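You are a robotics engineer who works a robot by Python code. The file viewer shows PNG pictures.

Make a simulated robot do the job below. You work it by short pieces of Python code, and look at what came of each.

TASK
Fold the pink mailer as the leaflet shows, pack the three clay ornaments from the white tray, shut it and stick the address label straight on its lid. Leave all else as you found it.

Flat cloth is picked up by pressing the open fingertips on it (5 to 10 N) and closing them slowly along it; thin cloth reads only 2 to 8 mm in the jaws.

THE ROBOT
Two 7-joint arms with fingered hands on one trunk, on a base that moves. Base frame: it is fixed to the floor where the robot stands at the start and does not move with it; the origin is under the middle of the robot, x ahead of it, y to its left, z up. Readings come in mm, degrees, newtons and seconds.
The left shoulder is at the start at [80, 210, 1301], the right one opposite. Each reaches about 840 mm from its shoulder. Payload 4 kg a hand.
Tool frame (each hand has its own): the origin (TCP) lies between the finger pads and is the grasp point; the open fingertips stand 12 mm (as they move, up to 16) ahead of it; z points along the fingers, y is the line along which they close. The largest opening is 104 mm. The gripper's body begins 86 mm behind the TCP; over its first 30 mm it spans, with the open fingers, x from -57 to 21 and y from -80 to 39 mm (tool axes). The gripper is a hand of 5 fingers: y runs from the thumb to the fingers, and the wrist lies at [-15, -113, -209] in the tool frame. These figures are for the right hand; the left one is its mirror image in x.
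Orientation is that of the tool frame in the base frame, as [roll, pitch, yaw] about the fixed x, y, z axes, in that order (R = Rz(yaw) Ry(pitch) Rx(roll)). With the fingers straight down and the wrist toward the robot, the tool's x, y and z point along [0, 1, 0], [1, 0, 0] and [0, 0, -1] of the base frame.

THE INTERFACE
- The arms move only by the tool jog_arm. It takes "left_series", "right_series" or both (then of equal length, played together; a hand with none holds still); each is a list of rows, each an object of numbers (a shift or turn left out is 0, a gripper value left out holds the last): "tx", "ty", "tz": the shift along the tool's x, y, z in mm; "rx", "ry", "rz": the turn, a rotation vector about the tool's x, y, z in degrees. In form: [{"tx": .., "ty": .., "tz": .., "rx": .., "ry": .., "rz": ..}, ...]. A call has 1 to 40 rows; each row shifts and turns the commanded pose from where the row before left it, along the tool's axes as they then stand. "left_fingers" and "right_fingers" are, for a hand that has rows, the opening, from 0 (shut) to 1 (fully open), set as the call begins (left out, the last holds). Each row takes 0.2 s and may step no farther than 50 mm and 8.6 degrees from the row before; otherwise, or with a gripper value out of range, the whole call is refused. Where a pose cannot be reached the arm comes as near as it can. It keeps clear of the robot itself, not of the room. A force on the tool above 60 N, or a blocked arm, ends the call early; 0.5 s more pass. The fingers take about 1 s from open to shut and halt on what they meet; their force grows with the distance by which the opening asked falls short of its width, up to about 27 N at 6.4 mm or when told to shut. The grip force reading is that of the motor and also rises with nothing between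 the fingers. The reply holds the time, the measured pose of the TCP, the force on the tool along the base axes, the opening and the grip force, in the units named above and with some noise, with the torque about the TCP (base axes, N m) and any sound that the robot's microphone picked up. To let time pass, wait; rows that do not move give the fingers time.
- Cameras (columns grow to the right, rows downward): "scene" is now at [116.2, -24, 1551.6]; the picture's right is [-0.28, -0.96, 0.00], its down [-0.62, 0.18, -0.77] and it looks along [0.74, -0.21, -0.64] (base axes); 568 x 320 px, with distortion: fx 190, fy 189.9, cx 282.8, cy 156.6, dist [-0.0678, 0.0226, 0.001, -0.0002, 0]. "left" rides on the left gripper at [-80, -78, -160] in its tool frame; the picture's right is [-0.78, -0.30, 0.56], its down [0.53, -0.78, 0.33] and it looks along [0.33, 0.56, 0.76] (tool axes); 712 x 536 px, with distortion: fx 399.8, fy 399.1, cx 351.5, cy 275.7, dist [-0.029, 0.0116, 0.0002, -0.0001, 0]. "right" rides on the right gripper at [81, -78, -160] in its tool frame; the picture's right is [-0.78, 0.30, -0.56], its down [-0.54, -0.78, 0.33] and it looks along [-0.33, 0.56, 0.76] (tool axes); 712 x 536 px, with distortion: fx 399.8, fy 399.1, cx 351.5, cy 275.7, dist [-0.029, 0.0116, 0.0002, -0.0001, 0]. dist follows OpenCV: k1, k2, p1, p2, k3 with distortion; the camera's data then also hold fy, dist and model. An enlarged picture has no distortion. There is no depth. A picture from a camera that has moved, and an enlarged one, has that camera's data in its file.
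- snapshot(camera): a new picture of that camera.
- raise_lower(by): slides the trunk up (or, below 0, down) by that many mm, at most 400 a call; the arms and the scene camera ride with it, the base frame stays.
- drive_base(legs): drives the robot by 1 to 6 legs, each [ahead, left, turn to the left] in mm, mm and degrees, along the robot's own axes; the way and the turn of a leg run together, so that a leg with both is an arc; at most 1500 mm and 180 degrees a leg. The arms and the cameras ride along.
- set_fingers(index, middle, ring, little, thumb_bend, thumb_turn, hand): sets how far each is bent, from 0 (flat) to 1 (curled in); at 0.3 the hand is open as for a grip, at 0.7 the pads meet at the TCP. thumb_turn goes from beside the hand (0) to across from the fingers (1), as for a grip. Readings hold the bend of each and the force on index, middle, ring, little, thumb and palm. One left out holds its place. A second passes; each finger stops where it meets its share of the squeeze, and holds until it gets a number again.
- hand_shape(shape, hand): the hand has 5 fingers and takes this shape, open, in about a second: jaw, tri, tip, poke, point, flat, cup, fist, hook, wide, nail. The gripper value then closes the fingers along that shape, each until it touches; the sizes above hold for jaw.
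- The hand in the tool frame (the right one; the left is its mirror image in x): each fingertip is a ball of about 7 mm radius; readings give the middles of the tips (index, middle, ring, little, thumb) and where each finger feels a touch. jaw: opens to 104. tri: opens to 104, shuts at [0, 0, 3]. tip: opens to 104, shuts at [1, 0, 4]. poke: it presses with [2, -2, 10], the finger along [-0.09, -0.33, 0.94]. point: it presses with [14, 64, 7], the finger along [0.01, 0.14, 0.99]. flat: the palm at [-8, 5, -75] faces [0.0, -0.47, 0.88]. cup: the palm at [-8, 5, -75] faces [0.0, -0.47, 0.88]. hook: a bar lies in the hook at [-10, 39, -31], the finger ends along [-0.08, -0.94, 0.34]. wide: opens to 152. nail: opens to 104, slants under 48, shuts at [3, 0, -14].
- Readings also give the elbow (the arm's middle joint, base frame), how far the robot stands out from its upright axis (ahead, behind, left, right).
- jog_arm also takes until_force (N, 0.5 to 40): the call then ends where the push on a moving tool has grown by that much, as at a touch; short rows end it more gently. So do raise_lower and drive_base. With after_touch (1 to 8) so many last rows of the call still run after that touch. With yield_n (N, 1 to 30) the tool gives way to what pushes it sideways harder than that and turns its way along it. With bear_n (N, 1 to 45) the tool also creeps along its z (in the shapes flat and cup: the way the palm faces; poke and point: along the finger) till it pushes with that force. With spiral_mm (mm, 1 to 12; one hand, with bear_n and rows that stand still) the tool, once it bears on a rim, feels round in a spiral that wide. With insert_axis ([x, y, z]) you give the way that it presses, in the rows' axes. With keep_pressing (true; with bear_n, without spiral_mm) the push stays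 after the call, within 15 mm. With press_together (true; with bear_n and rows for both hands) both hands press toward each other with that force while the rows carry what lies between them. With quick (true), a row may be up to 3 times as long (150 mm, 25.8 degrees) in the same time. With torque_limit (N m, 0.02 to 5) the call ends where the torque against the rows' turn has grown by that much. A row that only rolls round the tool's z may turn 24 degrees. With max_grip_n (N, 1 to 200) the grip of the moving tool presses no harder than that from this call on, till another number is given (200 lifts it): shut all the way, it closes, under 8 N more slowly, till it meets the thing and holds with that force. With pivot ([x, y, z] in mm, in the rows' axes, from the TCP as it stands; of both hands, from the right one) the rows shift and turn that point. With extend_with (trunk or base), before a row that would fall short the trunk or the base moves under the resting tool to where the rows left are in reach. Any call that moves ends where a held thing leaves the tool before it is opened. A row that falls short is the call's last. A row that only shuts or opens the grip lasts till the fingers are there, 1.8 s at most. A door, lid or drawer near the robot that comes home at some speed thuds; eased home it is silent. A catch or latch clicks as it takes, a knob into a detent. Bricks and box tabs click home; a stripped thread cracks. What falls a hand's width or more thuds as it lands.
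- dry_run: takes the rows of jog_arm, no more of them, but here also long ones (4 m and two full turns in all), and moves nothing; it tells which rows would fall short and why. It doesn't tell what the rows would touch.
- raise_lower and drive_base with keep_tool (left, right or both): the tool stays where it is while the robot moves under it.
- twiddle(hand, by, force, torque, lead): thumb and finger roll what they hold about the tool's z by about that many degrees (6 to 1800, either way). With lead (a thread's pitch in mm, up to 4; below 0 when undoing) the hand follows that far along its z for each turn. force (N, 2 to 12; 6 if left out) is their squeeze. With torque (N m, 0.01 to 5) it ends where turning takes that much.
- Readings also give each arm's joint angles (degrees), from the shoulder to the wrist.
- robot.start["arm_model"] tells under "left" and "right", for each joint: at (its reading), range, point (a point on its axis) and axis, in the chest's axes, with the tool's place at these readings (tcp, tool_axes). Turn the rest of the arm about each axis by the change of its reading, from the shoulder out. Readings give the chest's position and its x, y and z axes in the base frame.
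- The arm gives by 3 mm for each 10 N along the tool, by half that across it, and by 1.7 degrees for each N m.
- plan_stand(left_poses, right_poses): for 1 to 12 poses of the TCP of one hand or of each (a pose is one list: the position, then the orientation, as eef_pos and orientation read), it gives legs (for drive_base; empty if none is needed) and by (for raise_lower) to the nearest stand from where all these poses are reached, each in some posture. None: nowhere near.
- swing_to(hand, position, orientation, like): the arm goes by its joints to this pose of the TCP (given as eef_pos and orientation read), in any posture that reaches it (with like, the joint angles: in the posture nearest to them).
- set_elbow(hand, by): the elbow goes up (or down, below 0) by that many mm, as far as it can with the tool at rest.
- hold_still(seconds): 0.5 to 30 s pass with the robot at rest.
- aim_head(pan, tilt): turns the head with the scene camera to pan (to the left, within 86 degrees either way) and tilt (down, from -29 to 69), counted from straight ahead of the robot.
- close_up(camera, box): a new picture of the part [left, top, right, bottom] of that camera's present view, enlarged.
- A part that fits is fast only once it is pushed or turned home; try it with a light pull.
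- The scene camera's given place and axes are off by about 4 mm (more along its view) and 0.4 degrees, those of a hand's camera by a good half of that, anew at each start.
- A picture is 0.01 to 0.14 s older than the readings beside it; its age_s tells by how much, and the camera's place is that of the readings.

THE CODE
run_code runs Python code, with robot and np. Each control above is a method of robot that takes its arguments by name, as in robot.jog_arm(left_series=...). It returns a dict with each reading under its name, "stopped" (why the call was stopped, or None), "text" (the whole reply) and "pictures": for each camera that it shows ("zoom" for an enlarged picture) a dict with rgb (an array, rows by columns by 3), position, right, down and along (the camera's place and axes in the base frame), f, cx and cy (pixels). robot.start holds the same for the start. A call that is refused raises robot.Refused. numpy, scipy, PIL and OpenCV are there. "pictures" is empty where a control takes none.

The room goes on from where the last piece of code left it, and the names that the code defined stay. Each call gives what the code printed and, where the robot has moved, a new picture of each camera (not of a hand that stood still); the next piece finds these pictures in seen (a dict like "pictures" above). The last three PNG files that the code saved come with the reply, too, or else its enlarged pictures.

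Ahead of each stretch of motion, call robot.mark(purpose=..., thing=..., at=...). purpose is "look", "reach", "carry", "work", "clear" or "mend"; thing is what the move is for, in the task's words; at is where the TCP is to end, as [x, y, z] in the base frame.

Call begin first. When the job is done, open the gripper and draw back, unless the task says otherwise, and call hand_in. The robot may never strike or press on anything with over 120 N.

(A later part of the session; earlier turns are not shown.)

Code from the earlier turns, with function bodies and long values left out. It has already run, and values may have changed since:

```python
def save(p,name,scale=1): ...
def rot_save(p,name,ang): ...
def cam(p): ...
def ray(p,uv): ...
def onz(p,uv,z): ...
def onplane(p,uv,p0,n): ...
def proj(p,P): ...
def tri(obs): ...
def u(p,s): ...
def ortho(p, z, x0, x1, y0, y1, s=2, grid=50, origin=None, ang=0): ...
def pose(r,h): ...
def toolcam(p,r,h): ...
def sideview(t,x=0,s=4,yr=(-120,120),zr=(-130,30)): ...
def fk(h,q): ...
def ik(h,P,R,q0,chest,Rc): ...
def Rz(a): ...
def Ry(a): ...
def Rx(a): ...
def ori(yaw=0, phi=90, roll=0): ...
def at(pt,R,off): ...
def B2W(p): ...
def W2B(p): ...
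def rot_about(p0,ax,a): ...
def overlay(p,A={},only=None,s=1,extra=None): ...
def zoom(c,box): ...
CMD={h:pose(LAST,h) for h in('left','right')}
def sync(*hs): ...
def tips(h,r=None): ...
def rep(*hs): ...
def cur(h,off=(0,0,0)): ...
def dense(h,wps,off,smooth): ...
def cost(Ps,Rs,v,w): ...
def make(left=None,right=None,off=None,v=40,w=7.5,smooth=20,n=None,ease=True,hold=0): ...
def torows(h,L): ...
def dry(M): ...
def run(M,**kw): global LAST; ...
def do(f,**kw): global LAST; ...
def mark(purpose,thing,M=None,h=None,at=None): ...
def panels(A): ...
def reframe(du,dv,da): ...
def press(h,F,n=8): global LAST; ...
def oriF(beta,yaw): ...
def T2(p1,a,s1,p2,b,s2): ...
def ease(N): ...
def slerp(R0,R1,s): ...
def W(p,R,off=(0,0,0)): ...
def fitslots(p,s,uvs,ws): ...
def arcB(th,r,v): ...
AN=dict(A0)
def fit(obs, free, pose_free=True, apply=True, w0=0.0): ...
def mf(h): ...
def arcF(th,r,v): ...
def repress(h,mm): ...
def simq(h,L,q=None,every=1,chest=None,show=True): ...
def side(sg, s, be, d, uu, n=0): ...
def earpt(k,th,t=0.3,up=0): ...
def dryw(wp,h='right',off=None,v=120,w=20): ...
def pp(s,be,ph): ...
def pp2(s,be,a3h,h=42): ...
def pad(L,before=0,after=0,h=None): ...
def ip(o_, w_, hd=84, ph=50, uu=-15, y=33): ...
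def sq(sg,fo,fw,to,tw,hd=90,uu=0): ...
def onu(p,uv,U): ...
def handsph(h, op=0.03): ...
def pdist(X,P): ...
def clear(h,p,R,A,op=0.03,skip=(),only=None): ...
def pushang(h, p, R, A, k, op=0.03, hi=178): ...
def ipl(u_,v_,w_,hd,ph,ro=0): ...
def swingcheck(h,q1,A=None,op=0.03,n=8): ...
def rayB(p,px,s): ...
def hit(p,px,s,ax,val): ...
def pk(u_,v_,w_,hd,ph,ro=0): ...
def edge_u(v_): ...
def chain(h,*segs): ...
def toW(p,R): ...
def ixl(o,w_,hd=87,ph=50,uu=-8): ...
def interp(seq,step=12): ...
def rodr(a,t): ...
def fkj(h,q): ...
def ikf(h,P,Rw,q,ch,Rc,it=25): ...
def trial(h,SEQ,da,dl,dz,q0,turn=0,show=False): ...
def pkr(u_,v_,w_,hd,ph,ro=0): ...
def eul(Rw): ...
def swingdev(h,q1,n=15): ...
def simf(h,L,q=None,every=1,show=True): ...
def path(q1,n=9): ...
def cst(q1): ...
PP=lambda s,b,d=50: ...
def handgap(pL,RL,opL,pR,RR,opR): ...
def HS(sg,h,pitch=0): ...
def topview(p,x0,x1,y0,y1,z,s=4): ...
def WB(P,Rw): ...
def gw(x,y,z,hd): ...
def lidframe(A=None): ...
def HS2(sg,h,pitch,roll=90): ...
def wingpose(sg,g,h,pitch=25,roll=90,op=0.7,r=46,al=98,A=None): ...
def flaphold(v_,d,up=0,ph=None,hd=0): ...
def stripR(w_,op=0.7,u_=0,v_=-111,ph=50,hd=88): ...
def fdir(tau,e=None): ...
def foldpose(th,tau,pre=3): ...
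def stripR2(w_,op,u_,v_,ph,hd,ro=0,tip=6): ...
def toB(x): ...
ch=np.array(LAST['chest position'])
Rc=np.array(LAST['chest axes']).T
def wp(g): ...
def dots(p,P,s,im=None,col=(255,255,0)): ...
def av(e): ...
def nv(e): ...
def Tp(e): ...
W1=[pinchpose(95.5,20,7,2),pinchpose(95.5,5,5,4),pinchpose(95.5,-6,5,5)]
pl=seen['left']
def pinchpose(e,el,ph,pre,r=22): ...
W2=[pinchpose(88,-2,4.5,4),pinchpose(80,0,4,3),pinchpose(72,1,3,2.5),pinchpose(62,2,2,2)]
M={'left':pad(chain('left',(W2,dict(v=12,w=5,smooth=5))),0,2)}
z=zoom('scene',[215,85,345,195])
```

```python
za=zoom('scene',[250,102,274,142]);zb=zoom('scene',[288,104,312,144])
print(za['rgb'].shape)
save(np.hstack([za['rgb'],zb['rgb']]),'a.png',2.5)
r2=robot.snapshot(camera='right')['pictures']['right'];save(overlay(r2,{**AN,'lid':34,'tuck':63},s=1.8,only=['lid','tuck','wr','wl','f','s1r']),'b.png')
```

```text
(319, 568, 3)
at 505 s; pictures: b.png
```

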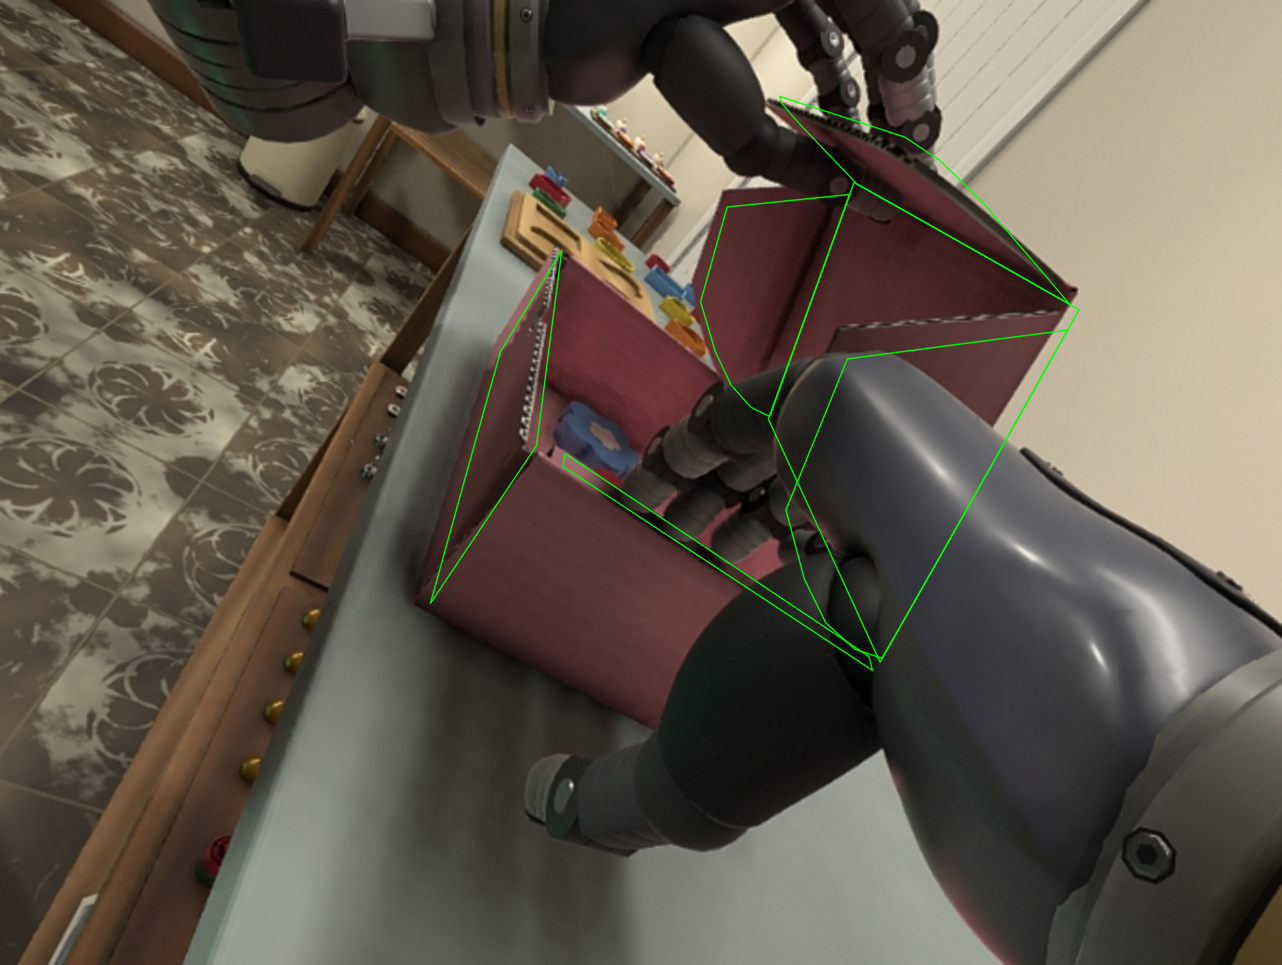

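```python
AN['lid']=30;AN['tuck']=66
pl=seen['left']
x=fit([(r2,1.8,'lid',3,(1076,289)),(r2,1.8,'wr',5,(836,326)),(r2,1.8,'wl',5,(722,191)),(r2,1.8,'wl',4,(691,284)),(z,2,'lid',2,(390,180)),(z,2,'lid',3,(753,191)),(z,2,'tuck',5,(715,281)),(z,2,'tuck',4,(424,272)),(pl,1,'lid',3,(558,255)),(pl,1,'wr',5,(645,320))],['lid','tuck','b','wl','wr'],pose_free=False)
save(overlay(r2,AN,s=1.8,only=['lid','tuck','wr','wl','f','s1r','b']),'b.png')
save(np.hstack([za['rgb'][:,130:440],zb['rgb'][:,130:440]]),'a.png',2.2);print(lidframe())
```

```text
pose [ 0. -0.  0.] {'lid': 22.8, 'tuck': 67.1, 'b': 91.4, 'wl': 83.0, 'wr': 89.3} res [1.3 2.3 1.5 1.4 2.4 2.7 2.5 2.6 1.2 0.9]
(array([69.5,  0. , 70.7]), array([ 12.4,   0. , 197.8]), array([-0.4,  0. ,  0.9]), array([ 0.9, -0. ,  0.4]))
at 505 s; pictures: b.png, a.png
```

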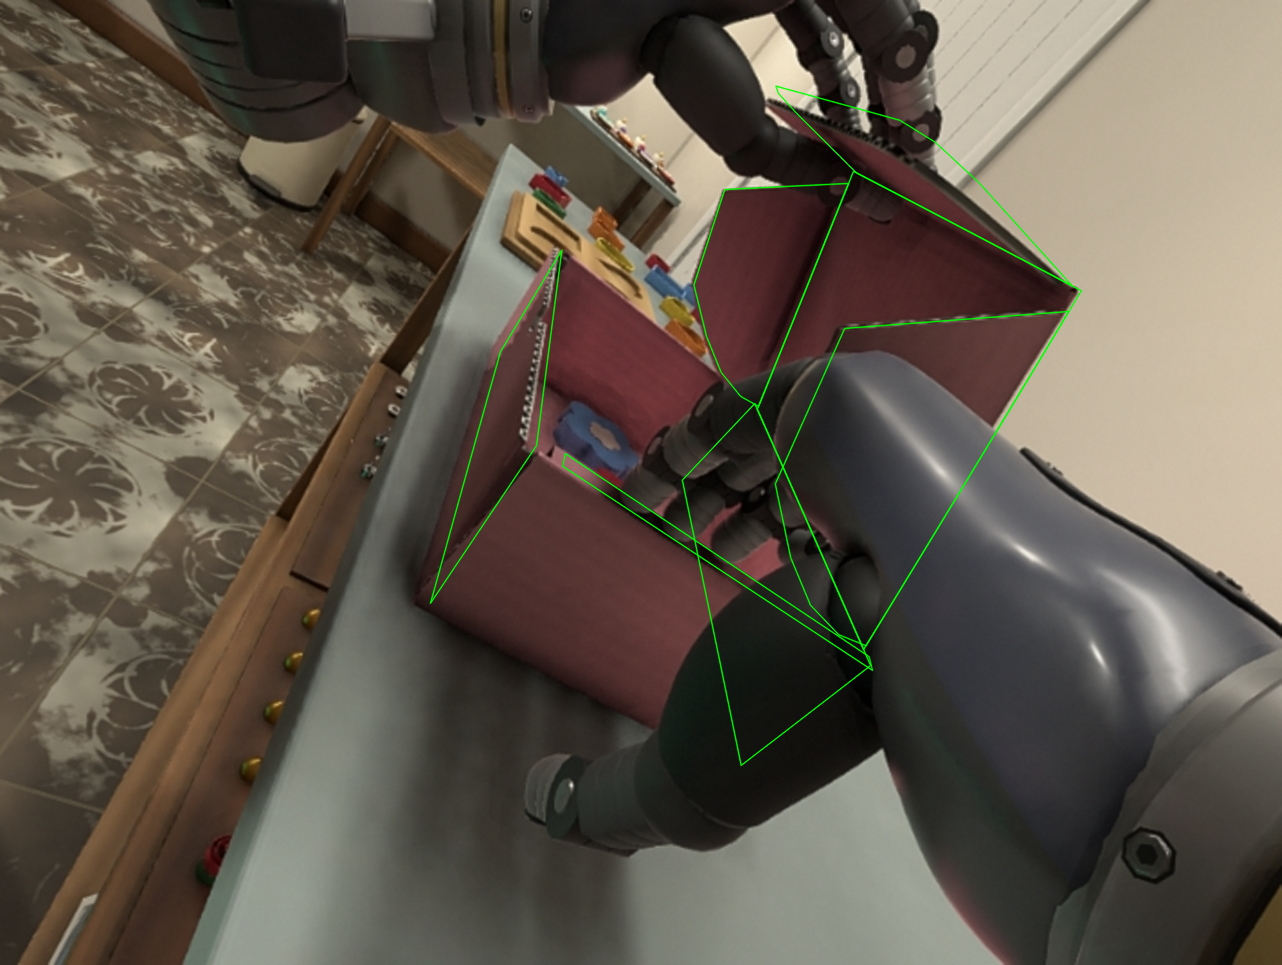

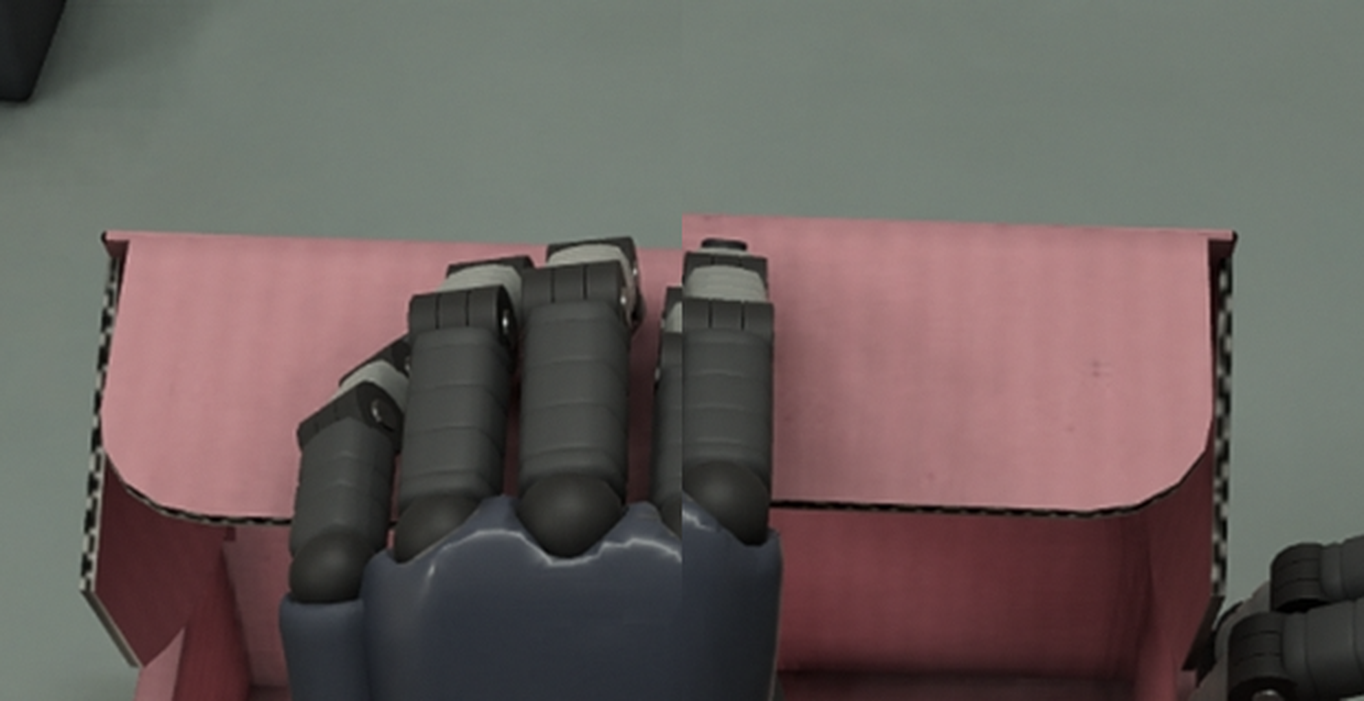

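```python
H=lidframe()[0];print(cur('left')[0],pinchpose(66,2,2,2,20)[0])
W3=[pinchpose(60,1,1.5,2,20),pinchpose(53,0,1,2,20),pinchpose(46,-1,0,2,20)]
M={'left':pad(chain('left',(W3,dict(v=9,w=5,smooth=5))),0,2)}
Q=simf('left',M['left'],every=4)
mark('work','mailer lid',M);run(M);rep('right')
z=zoom('scene',[215,85,345,195]);A2={**AN,'lid':42.6,'tuck':47};save(overlay(z,A2,s=2,only=['lid','tuck','wr','wl','f']),'z0.png')
r2=robot.snapshot(camera='right')['pictures']['right'];save(overlay(r2,A2,s=1.8,only=['lid','tuck','wr','wl','f','s1r']),'b.png')
```

```text
[ -6.7  -3.6 192.3] [ -6.4  -3.6 196.9]
0 [-11.  -4. 191.] [16, 6, -56, 82, -139, -52, 133] e 0.1 elbow [-461.  203.   92.]
4 [-38.  -4. 176.] [19, -1, -56, 81, -148, -55, 139] e 0.0 elbow [-493.  191.   92.]
8 [-46.  -4. 169.] [19, -2, -56, 80, -151, -57, 141] e 0.1 elbow [-500.  188.   92.]
t 507.2 stopped None ["left joints allow a turn about the tool's z of: [10.0, -80.0]"]
  left tcp [-45.3  -3.4 171.5] err [0.7 0.2 2.3] 0.5 F [-0.8  0.   3.3] w 0.0 ff [8.1, 13.4, 1.5, 2.1, 21.9, 0.0] q [18, -3, -54, 81, -153, -56, 142]
    idx [-42.8 -10.7 174.7] mid [-40.7   8.6 174.7] thumb [-42.1  -1.6 162.9]
t 507.2 stopped None ["left joints allow a turn about the tool's z of: [10.0, -80.0]"]
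  right tcp [ -36.7 -149.6   57. ] err [ 1.4 -1.1  4.3] 1.2 F [ 0.2 -0.4 10.1] w 71.1 ff [1.9, 8.8, 0.0, 0.0, 0.1, 0.1] q [49, 41, -58, 67, 100, -83, -86]
    idx [ -40.8 -108.9   74.3] mid [ -24.  -110.1   75.7] thumb [ -37.3 -187.2   32.7]
at 507 s; pictures: scene, left, z0.png, b.png
```

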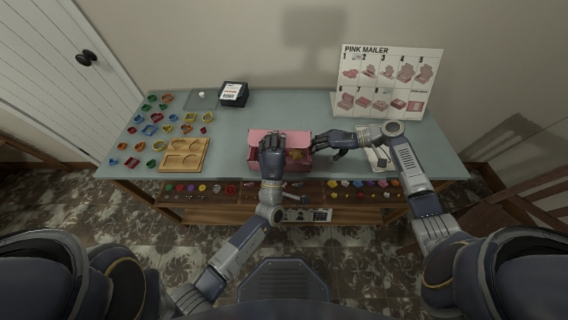

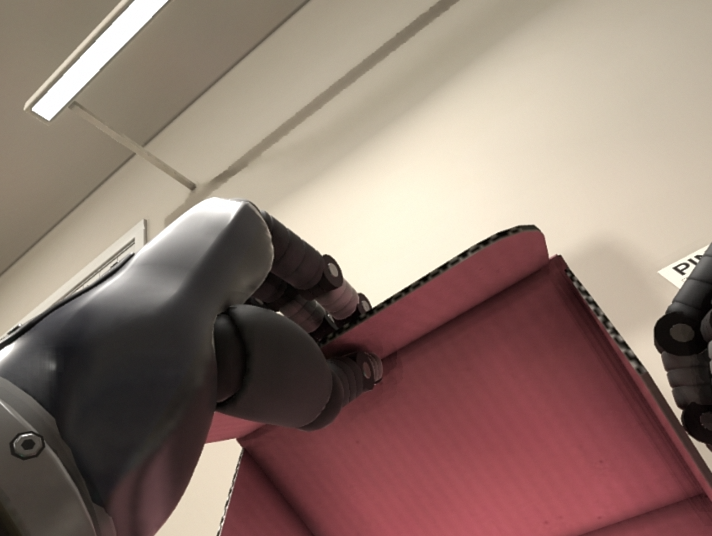

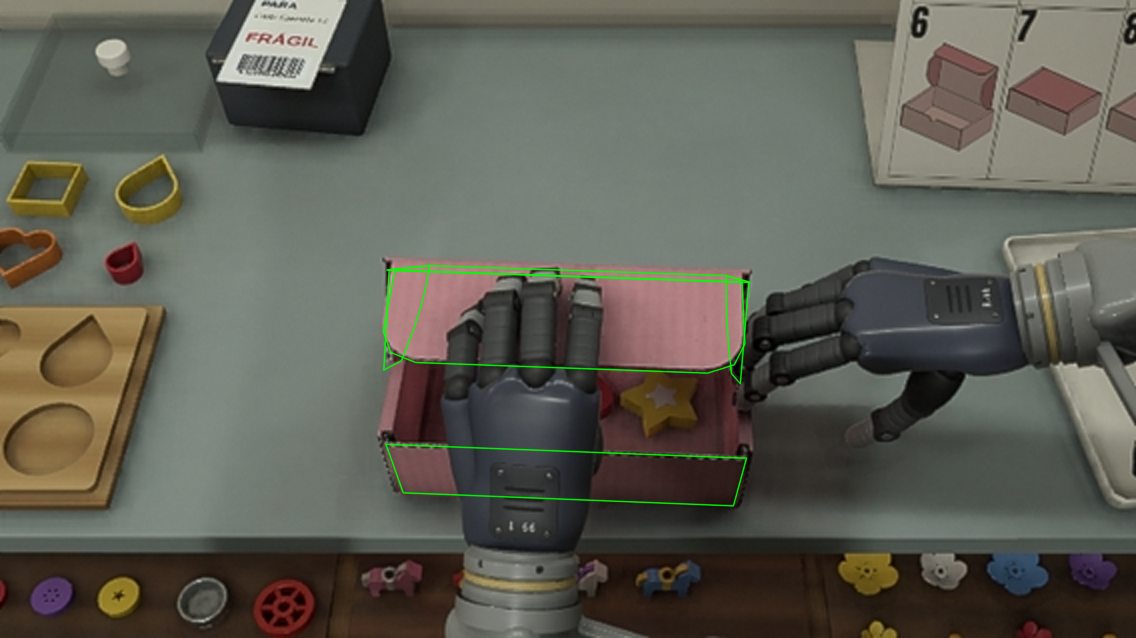

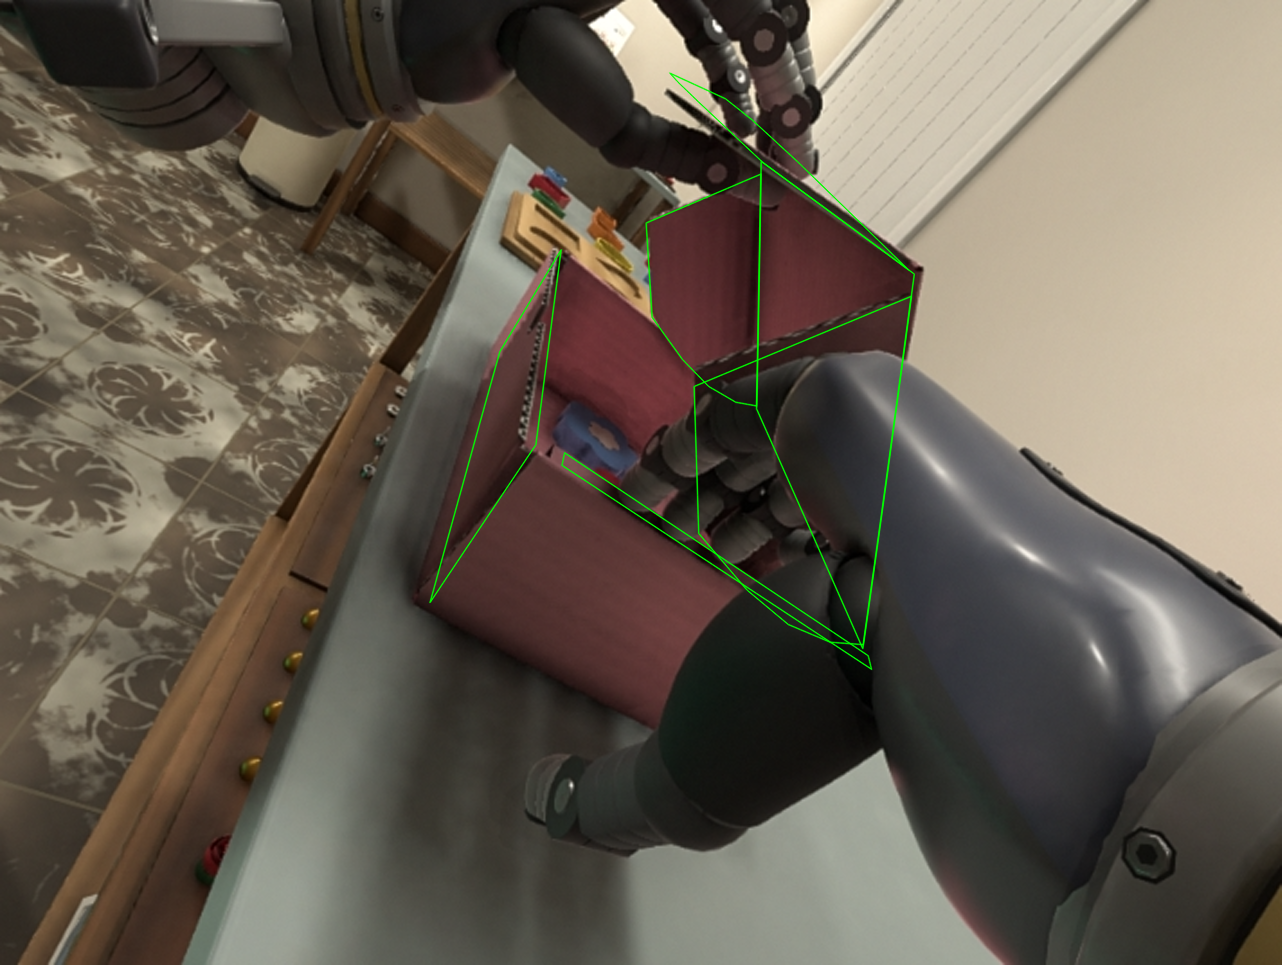

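```python
za=zoom('right',[320,100,460,240]);save(za['rgb'],'a.png',1.7)
zb=zoom('scene',[248,122,276,156]);save(zb['rgb'],'b.png',2)
zc=zoom('left',[150,400,330,536]);save(zc['rgb'],'c.png',1.3)
```

```text
at 507 s; pictures: a.png, b.png, c.png
```

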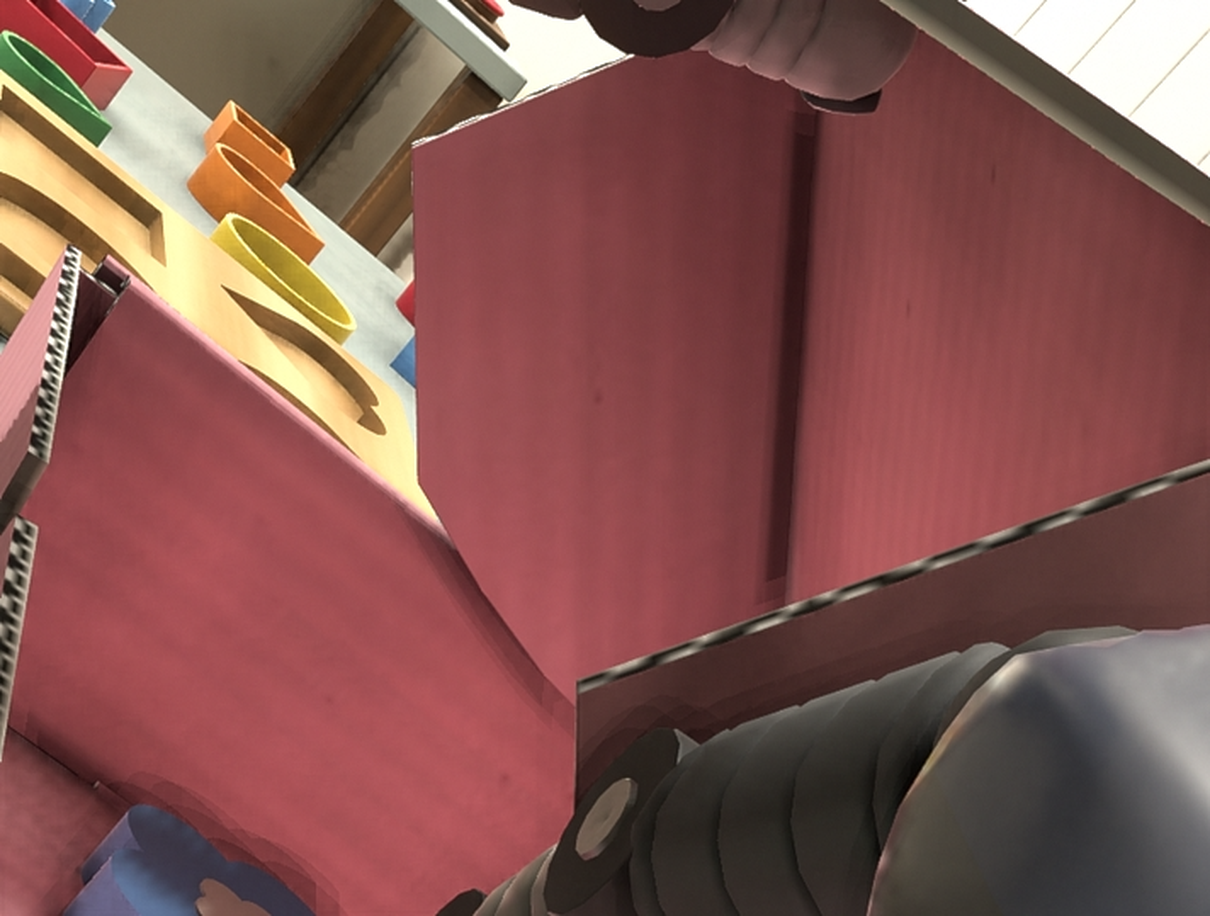

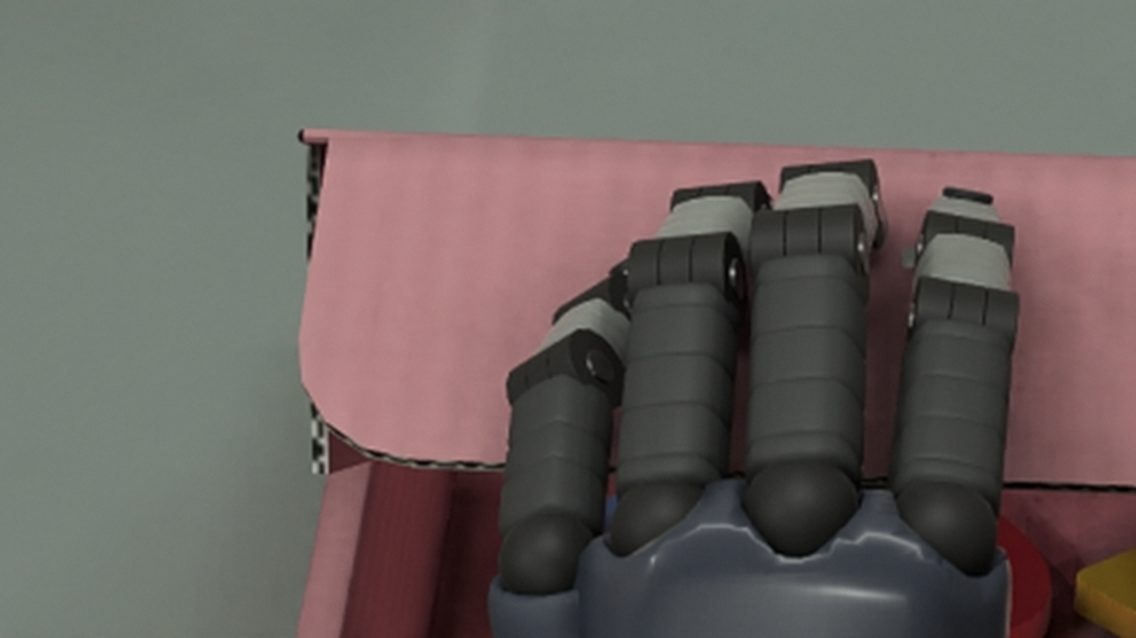

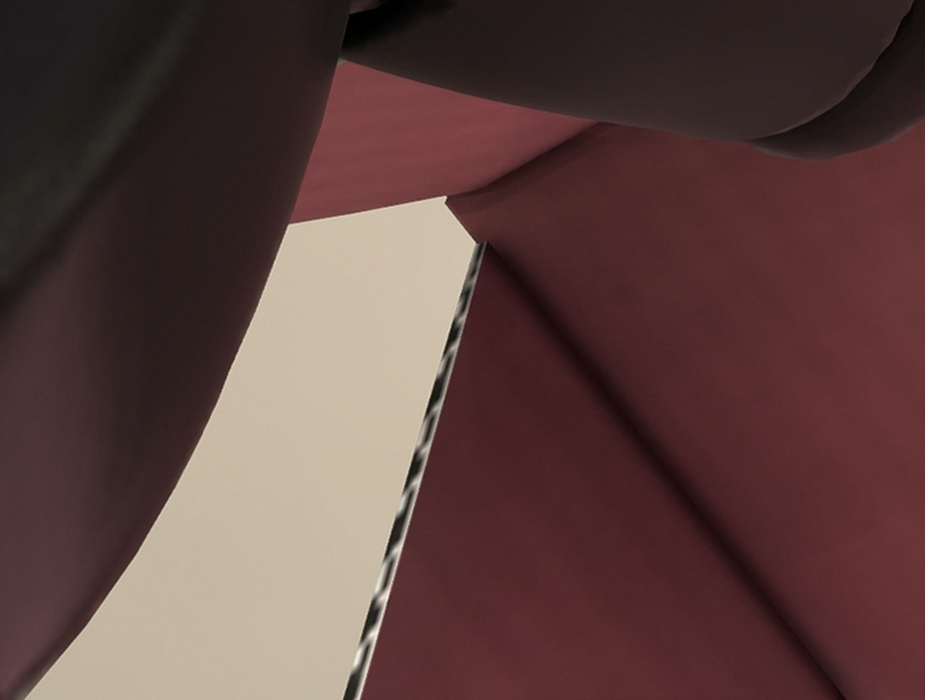

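```python
OP=0.33
def thumbpose(c,ph,op=OP,v_=0):
    R=ori(0,ph);return (np.array([c[0],v_,c[2]])-R@np.array([0,-8-52*op,3]),R)
p,R=cur('left')
W=[(p+[-4,0,14],ori(-2,3)),(p+[-22,1,50],ori(-1,18)),thumbpose([-62,0,245],45),thumbpose([-14,0,260],78)]
M={'left':make(left=W,v=18,w=7,smooth=12)['left']}
Q=simf('left',M['left'])
for e_,t_ in((65,49),(73,49),(82,45)):
    A2={**AN,'b':84,'lid':96-e_,'tuck':t_}
    print(e_,[clear('left',*toB(x),A2,OP,only=['tuck'])['tuck'][0] for x in M['left']])
print([handgap(*toB(x),OP,*cur('right'),0.7)[0] for x in M['left']])
```

```text
0 [-49.  -4. 178.] [19, -5, -54, 85, -151, -52, 139] e 0.0 elbow [-513.  183.   94.]
1 [-56.  -3. 195.] [21, -10, -55, 94, -148, -41, 132] e 0.2 elbow [-537.  171.   98.]
2 [-64.  -3. 211.] [26, -15, -59, 103, -139, -31, 119] e 0.1 elbow [-558.  153.  104.]
3 [-65.  -2. 225.] [40, -23, -69, 110, -127, -19, 101] e 0.0 elbow [-576.  110.  118.]
4 [-60.  -2. 236.] [58, -42, -75, 115, -123, -1, 82] e 0.1 elbow [-592.   11.  173.]
5 [-54.  -1. 248.] [64, -43, -85, 118, -43, -15, -2] e 0.0 elbow [-573.    1.  172.]
6 [-49.  -0. 259.] [73, -44, -97, 120, -43, -30, -6] e 0.2 elbow [-544.  -15.  175.]
7 [-40.  -0. 265.] [82, -50, -105, 119, -44, -42, -12] e 0.2 elbow [-515.  -42.  193.]
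8 [-28.  -0. 266.] [89, -57, -109, 115, -46, -50, -17] e 0.1 elbow [-485.  -67.  221.]
9 [-16.   0. 267.] [95, -64, -112, 111, -51, -57, -19] e 0.1 elbow [-455.  -85.  252.]
10 [ -5.  -0. 267.] [104, -64, -121, 105, -52, -68, -16] e 0.1 elbow [-413.  -78.  251.]
11 [  5.  -0. 268.] [104, -64, -121, 103, -55, -69, -13] e 19.9 elbow [-412.  -78.  250.]
12 [ 10.  -0. 268.] [104, -64, -121, 102, -56, -69, -12] e 29.4 elbow [-412.  -78.  250.]
65 [2.1, 0.1, 14.7, 24.5, 19.0, 18.7, 24.2, 27.1, 27.1, 29.9, 35.4, 40.6, 43.2]
73 [28.0, 22.5, 25.7, 28.4, 28.3, 32.2, 35.3, 31.6, 24.8, 20.0, 18.5, 20.7, 22.7]
82 [60.5, 55.7, 55.7, 53.2, 46.3, 41.6, 39.6, 34.1, 25.4, 20.1, 20.3, 20.6, 17.4]
[101, 109, 122, 132, 140, 149, 159, 164, 166, 168, 170, 171, 171]
at 507 s; pictures: none, as the robot has not moved
```

```python
def thumbpose(c,ph,op=OP,v_=0,hd=0):
    R=ori(hd,ph);return (np.array([c[0],v_,c[2]])-R@np.array([0,-8-52*op,3]),R)
for hd in (0,15,25):
 for vv in (0,25):
  for k,(a1,a2) in enumerate([((-16,40,18),(-45,245,50)),((-8,30,25),(-40,235,60)),((-10,50,8),(-40,250,35))]):
    W=[(p+[-2,0,12],ori(-2+hd*.15,3)),(p+[a1[0],1+vv*.5,a1[1]],ori(hd*.7,a1[2])),thumbpose([a2[0],0,a2[1]],a2[2],v_=vv,hd=hd),thumbpose([-14,0,260],78)]
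    L=make(left=W,v=18,w=7,smooth=12)['left'];Q=np.array(simf('left',L,show=False))
    q,e,el=ikf('left',*L[-1],Q[-1],ch,Rc)
    cl=[min(clear('left',*toB(x),{**AN,'b':84,'lid':96-e_,'tuck':t_},OP,only=['tuck'])['tuck'][0] for x in L[2:]) for e_,t_ in((65,49),(73,49),(82,45))]
    print(hd,vv,k,len(L),Q[-1].round().astype(int).tolist(),'j6',Q[:,5].max().round(),'step',np.abs(np.diff(Q,axis=0)).max().round(),'e %.1f'%e,W2B(el).round(),cl)
```

```text
0 0 0 13 [105, -64, -122, 102, -55, -70, -12] j6 -0.0 step 92.0 e 27.1 [-408.  -76.  250.] [5.3, 15.3, 17.4]
0 0 1 13 [90, -64, -79, 113, -162, 36, 104] j6 36.0 step 32.0 e 136.5 [-482.  -91.  263.] [-7.5, -1.5, 4.8]
0 0 2 14 [105, -64, -122, 102, -55, -70, -12] j6 -34.0 step 32.0 e 27.0 [-408.  -76.  251.] [0.5, 16.2, 17.4]
0 25 0 13 [94, -57, -83, 114, -162, 46, 114] j6 46.0 step 37.0 e 140.2 [-465.  -71.  228.] [5.3, 15.3, 17.4]
0 25 1 13 [90, -63, -79, 113, -162, 38, 106] j6 38.0 step 32.0 e 137.3 [-479.  -88.  257.] [-7.5, -1.5, 4.8]
0 25 2 15 [105, -64, -122, 102, -55, -70, -12] j6 -1.0 step 51.0 e 27.0 [-408.  -76.  251.] [0.6, 16.5, 17.4]
15 0 0 14 [-9, 55, -28, 96, -1, -103, 32] j6 -51.0 step 20.0 e 0.0 [-237.  165.  206.] [3.6, 14.8, 17.4]
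15 0 1 14 [-8, 55, -29, 96, 0, -103, 32] j6 -49.0 step 19.0 e 0.0 [-235.  169.  207.] [-6.9, -0.3, 5.2]
15 0 2 15 [-11, 54, -25, 96, -3, -103, 30] j6 -54.0 step 16.0 e 0.0 [-241.  156.  202.] [0.0, 17.0, 17.4]
15 25 0 14 [-7, 56, -31, 96, 1, -103, 34] j6 -50.0 step 22.0 e 0.0 [-233.  174.  210.] [3.6, 14.8, 17.4]
15 25 1 14 [-6, 56, -32, 96, 2, -103, 34] j6 -47.0 step 21.0 e 0.0 [-232.  176.  211.] [-6.9, -0.3, 5.2]
15 25 2 15 [-9, 55, -28, 96, -1, -103, 31] j6 -53.0 step 17.0 e 0.0 [-237.  164.  205.] [0.2, 16.9, 17.4]
25 0 0 15 [-13, 53, -22, 96, -5, -103, 28] j6 -55.0 step 17.0 e 0.0 [-244.  147.  198.] [0.6, 15.3, 17.4]
25 0 1 16 [-12, 54, -23, 96, -5, -103, 28] j6 -55.0 step 15.0 e 0.0 [-243.  151.  200.] [-5.9, -1.8, 5.9]
25 0 2 16 [-14, 53, -20, 96, -7, -103, 27] j6 -56.0 step 17.0 e 0.0 [-247.  142.  197.] [1.2, 16.2, 17.4]
25 25 0 15 [-12, 54, -24, 96, -4, -103, 29] j6 -55.0 step 16.0 e 0.0 [-242.  153.  201.] [0.6, 15.3, 17.4]
25 25 1 16 [-11, 54, -25, 96, -3, -103, 30] j6 -54.0 step 15.0 e 0.0 [-241.  156.  202.] [-5.9, -1.8, 5.9]
25 25 2 16 [-13, 53, -22, 96, -5, -103, 28] j6 -56.0 step 16.0 e 0.0 [-245.  147.  198.] [1.2, 16.2, 17.4]
at 507 s; pictures: none, as the robot has not moved
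```

```python
hd=18
W=[(p+[-3,0,12],ori(0,3)),(p+[-18,1,40],ori(hd*.7,17)),thumbpose([-48,0,243],48,hd=hd),thumbpose([-14,0,260],76,hd=3)]
MLr=make(left=W,v=18,w=7,smooth=12)['left'];Q=np.array(simf('left',MLr,every=2))
def Hh(b): return np.array([71.2+69.2*np.cos(np.radians(b)),0,70.5])
def thumbc(e,t,d,b): 
    return Hh(b)+139.4*av(e)+d*av(e-t)+8.7*nv(e-t)
CP=[(73,49,44,84,78),(62,65,42,85,77),(55,82,40,86,75),(49,98,37,86,72),(44,105,36,86,67),(34,106,36,86,57),(24,106,36,86,47),(18,104,36,86,42)]
keep=CMD['left'];CMD['left']=MLr[-1]
L=make(left=[thumbpose(thumbc(e,t,d,b),ph) for e,t,d,b,ph in CP],v=12,w=5,smooth=4)['left'];CMD['left']=keep
Q2=simf('left',L,Q[-1],every=2)
for e,t,d,b,ph in CP:
    ps=thumbpose(thumbc(e,t,d,b),ph);A2={**AN,'b':b,'lid':180-b-e,'tuck':t};P=panels(A2)['tuck']
    print(e,t,ps[0].round(),clear('left',*ps,A2,OP,only=['lid','tuck','f']),'tip',P[4].round(),handgap(*ps,OP,*cur('right'),0.7))
```

```text
0 [-48.  -4. 178.] [19, -4, -56, 84, -147, -54, 135] e 0.0 elbow [-507.  185.   93.]
2 [-59.  -3. 200.] [20, -1, -69, 95, -118, -57, 102] e 0.0 elbow [-493.  193.   92.]
4 [-56.  -1. 222.] [7, 14, -70, 103, -85, -75, 76] e 0.2 elbow [-411.  211.   99.]
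6 [-43.   3. 244.] [-5, 27, -59, 107, -62, -88, 61] e 0.1 elbow [-346.  194.  120.]
8 [-28.   5. 263.] [-11, 39, -47, 107, -43, -98, 51] e 0.0 elbow [-296.  171.  149.]
10 [-10.   3. 266.] [-11, 45, -37, 105, -24, -100, 42] e 0.0 elbow [-271.  165.  170.]
12 [  6.   2. 268.] [-11, 52, -29, 99, -9, -103, 35] e 0.0 elbow [-247.  159.  195.]
13 [ 10.   1. 269.] [-11, 54, -27, 97, -6, -103, 33] e 0.0 elbow [-243.  158.  201.]
0 [ 13.   1. 263.] [-10, 53, -27, 96, -6, -102, 33] e 0.1 elbow [-245.  160.  198.]
2 [ 23.   0. 242.] [-9, 51, -27, 94, -4, -98, 31] e 0.2 elbow [-251.  164.  190.]
4 [ 10.  -0. 224.] [-9, 47, -28, 97, -5, -97, 32] e 0.0 elbow [-266.  169.  175.]
6 [ -7.  -0. 208.] [-8, 42, -30, 101, -7, -97, 33] e 0.0 elbow [-283.  173.  159.]
8 [-18.  -0. 187.] [-7, 37, -32, 104, -11, -93, 34] e 0.0 elbow [-307.  179.  142.]
10 [-23.  -0. 164.] [-6, 30, -35, 106, -16, -86, 36] e 0.0 elbow [-338.  186.  124.]
12 [-33.   0. 143.] [-3, 17, -40, 109, -30, -72, 40] e 0.0 elbow [-399.  194.  101.]
14 [-44.  -0. 123.] [0, 4, -43, 108, -48, -55, 49] e 0.0 elbow [-466.  195.   92.]
16 [-52.  -0. 103.] [1, -5, -42, 104, -70, -41, 66] e 0.1 elbow [-514.  191.   94.]
17 [-53.   0.  99.] [1, -6, -42, 102, -76, -39, 71] e 0.0 elbow [-521.  191.   95.]
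73 49 [ 25.   0. 238.] {'f': (169.4, 32), 'lid': (29.7, 0), 'tuck': (0.4, 32), 'table': (222.2, 32)} tip [-20.  77. 229.] (149, (32, 28))
62 65 [ -7.   0. 209.] {'f': (129.7, 32), 'lid': (10.2, 0), 'tuck': (0.3, 32), 'table': (192.6, 32)} tip [-52.  77. 190.] (132, (32, 4))
55 82 [-20.   0. 184.] {'f': (101.1, 32), 'lid': (0.1, 0), 'tuck': (0.2, 32), 'table': (166.8, 32)} tip [-61.  77. 156.] (117, (32, 4))
49 98 [-23.   0. 164.] {'f': (80.6, 32), 'lid': (-0.4, 0), 'tuck': (0.2, 32), 'table': (146.0, 32)} tip [-57.  77. 128.] (108, (32, 4))
44 105 [-27.   0. 153.] {'f': (67.0, 32), 'lid': (0.5, 0), 'tuck': (0.2, 32), 'table': (132.6, 32)} tip [-55.  77. 112.] (104, (32, 4))
34 106 [-39.   0. 133.] {'f': (41.9, 32), 'lid': (0.5, 0), 'tuck': (0.2, 32), 'table': (109.4, 32)} tip [-59.  77.  88.] (99, (32, 2))
24 106 [-49.   0. 112.] {'f': (16.8, 33), 'lid': (0.5, 0), 'tuck': (0.2, 32), 'table': (85.3, 32)} tip [-60.  77.  64.] (96, (32, 2))
18 104 [-53.   0.  99.] {'f': (1.3, 33), 'lid': (0.1, 0), 'tuck': (0.2, 32), 'table': (70.8, 32)} tip [-61.  77.  50.] (92, (0, 2))
at 507 s; pictures: none, as the robot has not moved
```

```python
M={'left':pad(MLr,1,0,'left')}
mark('reach','mailer lid and tuck flap (corner grip)',M);run(M,left_fingers=OP);rep('right')
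z=zoom('scene',[215,75,345,185]);A2={**AN,'b':84,'lid':24,'tuck':49};save(overlay(z,A2,s=2,only=['lid','tuck','wr','wl','f']),'z0.png')
r2=robot.snapshot(camera='right')['pictures']['right'];save(overlay(r2,A2,s=1.8,only=['lid','tuck','wr','wl','f','s1r']),'b.png')
```

```text
t 512.5 stopped None ["left joints allow a turn about the tool's z of: [170.0, -130.0]"]
  left tcp [  9.1   1.8 269.5] err [-0.6  0.5  0.5] 0.2 F [-0.2  0.   0.3] w 35.8 ff [0.0, 0.0, 0.0, 0.0, 0.0, 0.1] q [-10, 54, -28, 98, -6, -104, 33]
    idx [ 35.2  -2.3 271.8] mid [ 33.3  14.5 272.6] thumb [-13.7   0.7 260.8]
t 512.5 stopped None ["left joints allow a turn about the tool's z of: [170.0, -130.0]"]
  right tcp [ -36.6 -149.2   56.9] err [ 1.5 -0.7  4.2] 1.3 F [-0.5 -0.4  9.2] w 71.0 ff [2.9, 8.7, 0.0, 0.0, 0.0, 0.0] q [49, 41, -58, 67, 99, -83, -86]
    idx [ -41.2 -109.4   73.9] mid [ -23.7 -109.8   74.1] thumb [ -37.3 -186.8   32.6]
at 513 s; pictures: scene, left, z0.png, b.png
```

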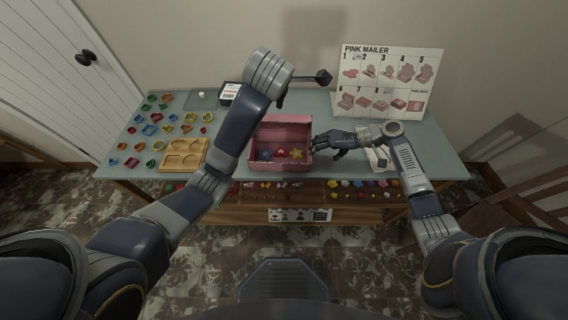

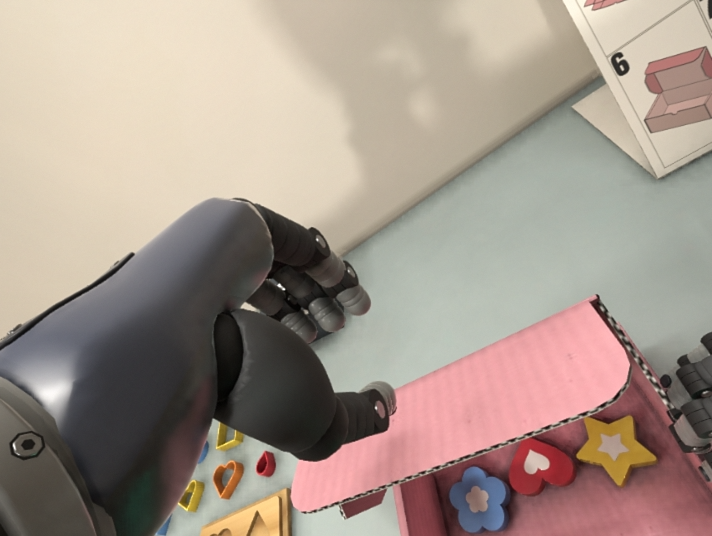

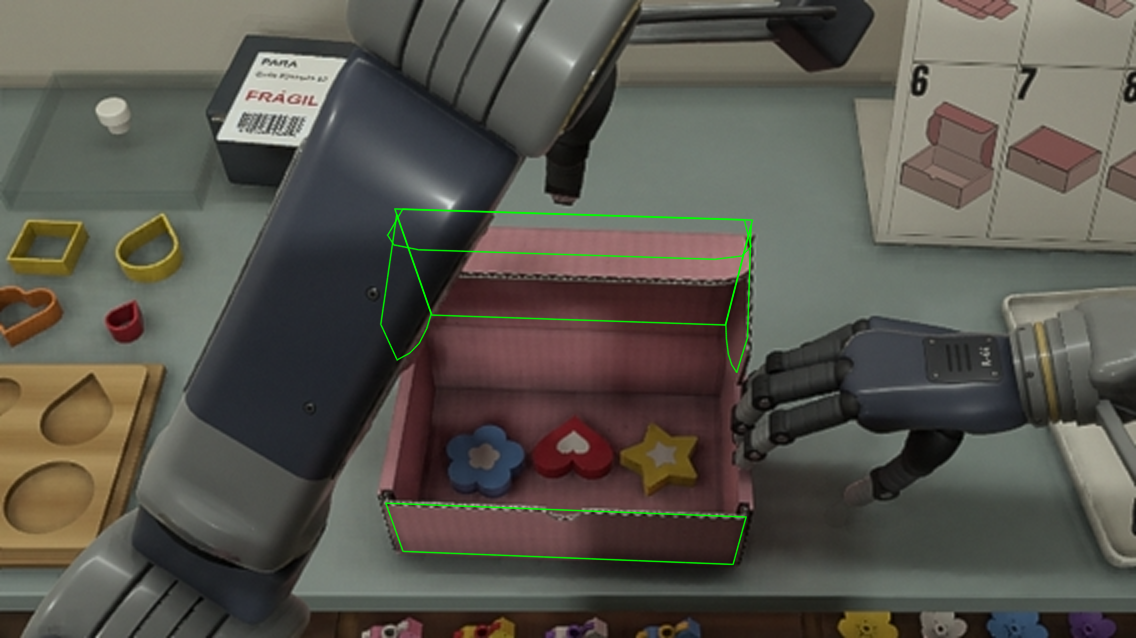

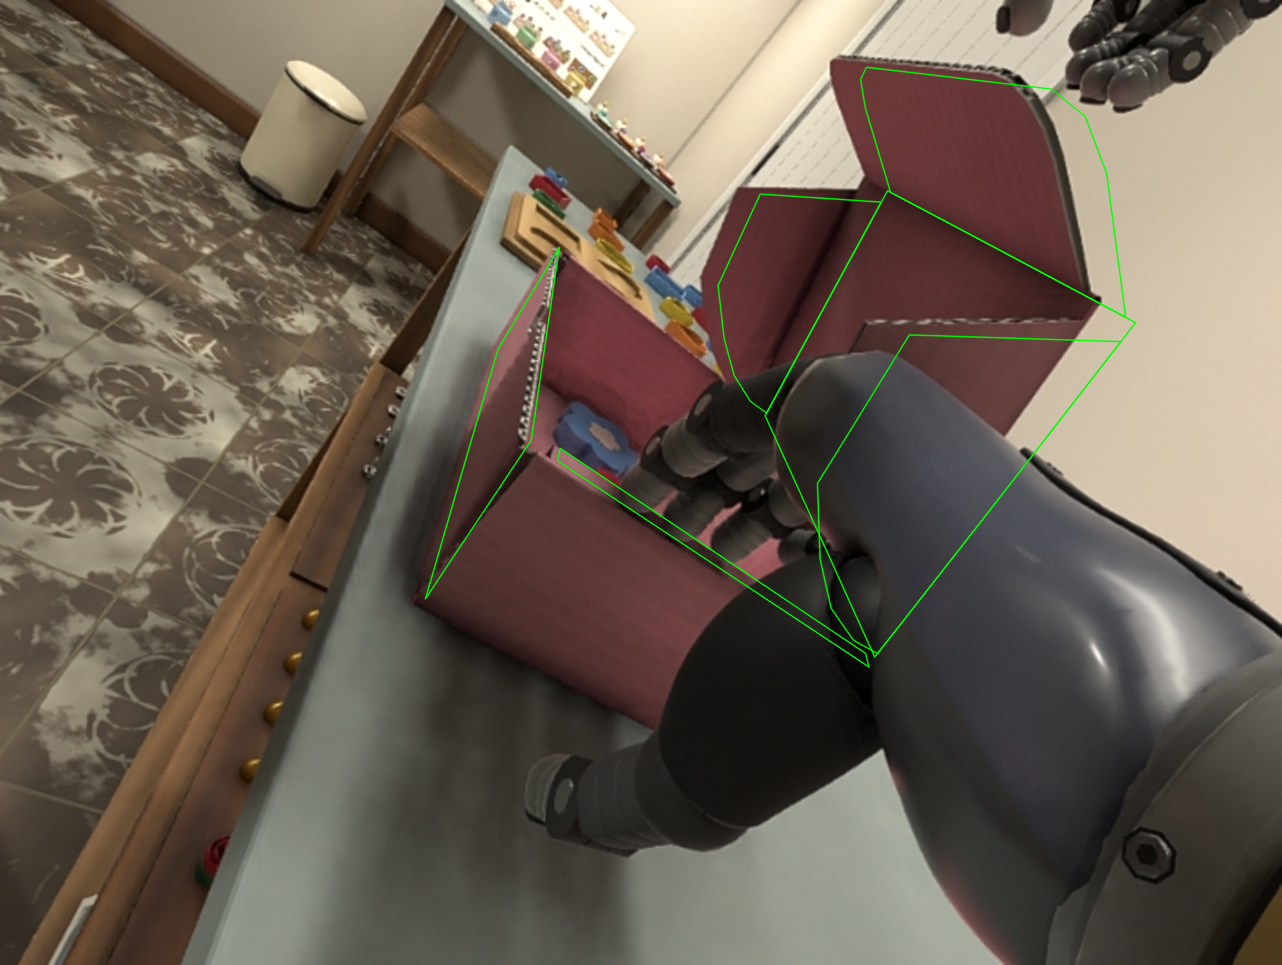

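```python
pl=seen['left'];AN.update(lid=22,tuck=50,b=89)
x=fit([(r2,1.8,'lid',3,(1098,300)),(r2,1.8,'wr',5,(868,323)),(r2,1.8,'wl',5,(738,187)),(r2,1.8,'wl',4,(701,277)),(r2,1.8,'tuck',4,(836,59)),(z,2,'lid',3,(752,235)),(z,2,'tuck',5,(717,282)),(pl,1,'lid',3,(596,296)),(pl,1,'tuck',5,(618,398)),(pl,1,'tuck',4,(303,514)),(pl,1,'wl',5,(343,517))],['lid','tuck','b','wl','wr'],pose_free=False)
save(overlay(r2,AN,s=1.8,only=['lid','tuck','wr','wl','f','s1r','b']),'b.png');save(overlay(pl,AN,s=1.6,only=['lid','tuck','wr','wl','f','b']),'a.png');print(lidframe(),panels(AN)['tuck'][4])
```

```text
pose [-0. -0.  0.] {'lid': 21.7, 'tuck': 47.4, 'b': 89.3, 'wl': 82.2, 'wr': 90.9} res [1.8 0.8 0.7 2.  3.5 1.8 1.2 0.6 7.8 4.3 1.6]
(array([72.1,  0. , 70.7]), array([ 22.3,   0. , 200.9]), array([-0.4,  0. ,  0.9]), array([ 0.9, -0. ,  0.4])) [-36.8  76.8 224.4]
at 513 s; pictures: b.png, a.png
```

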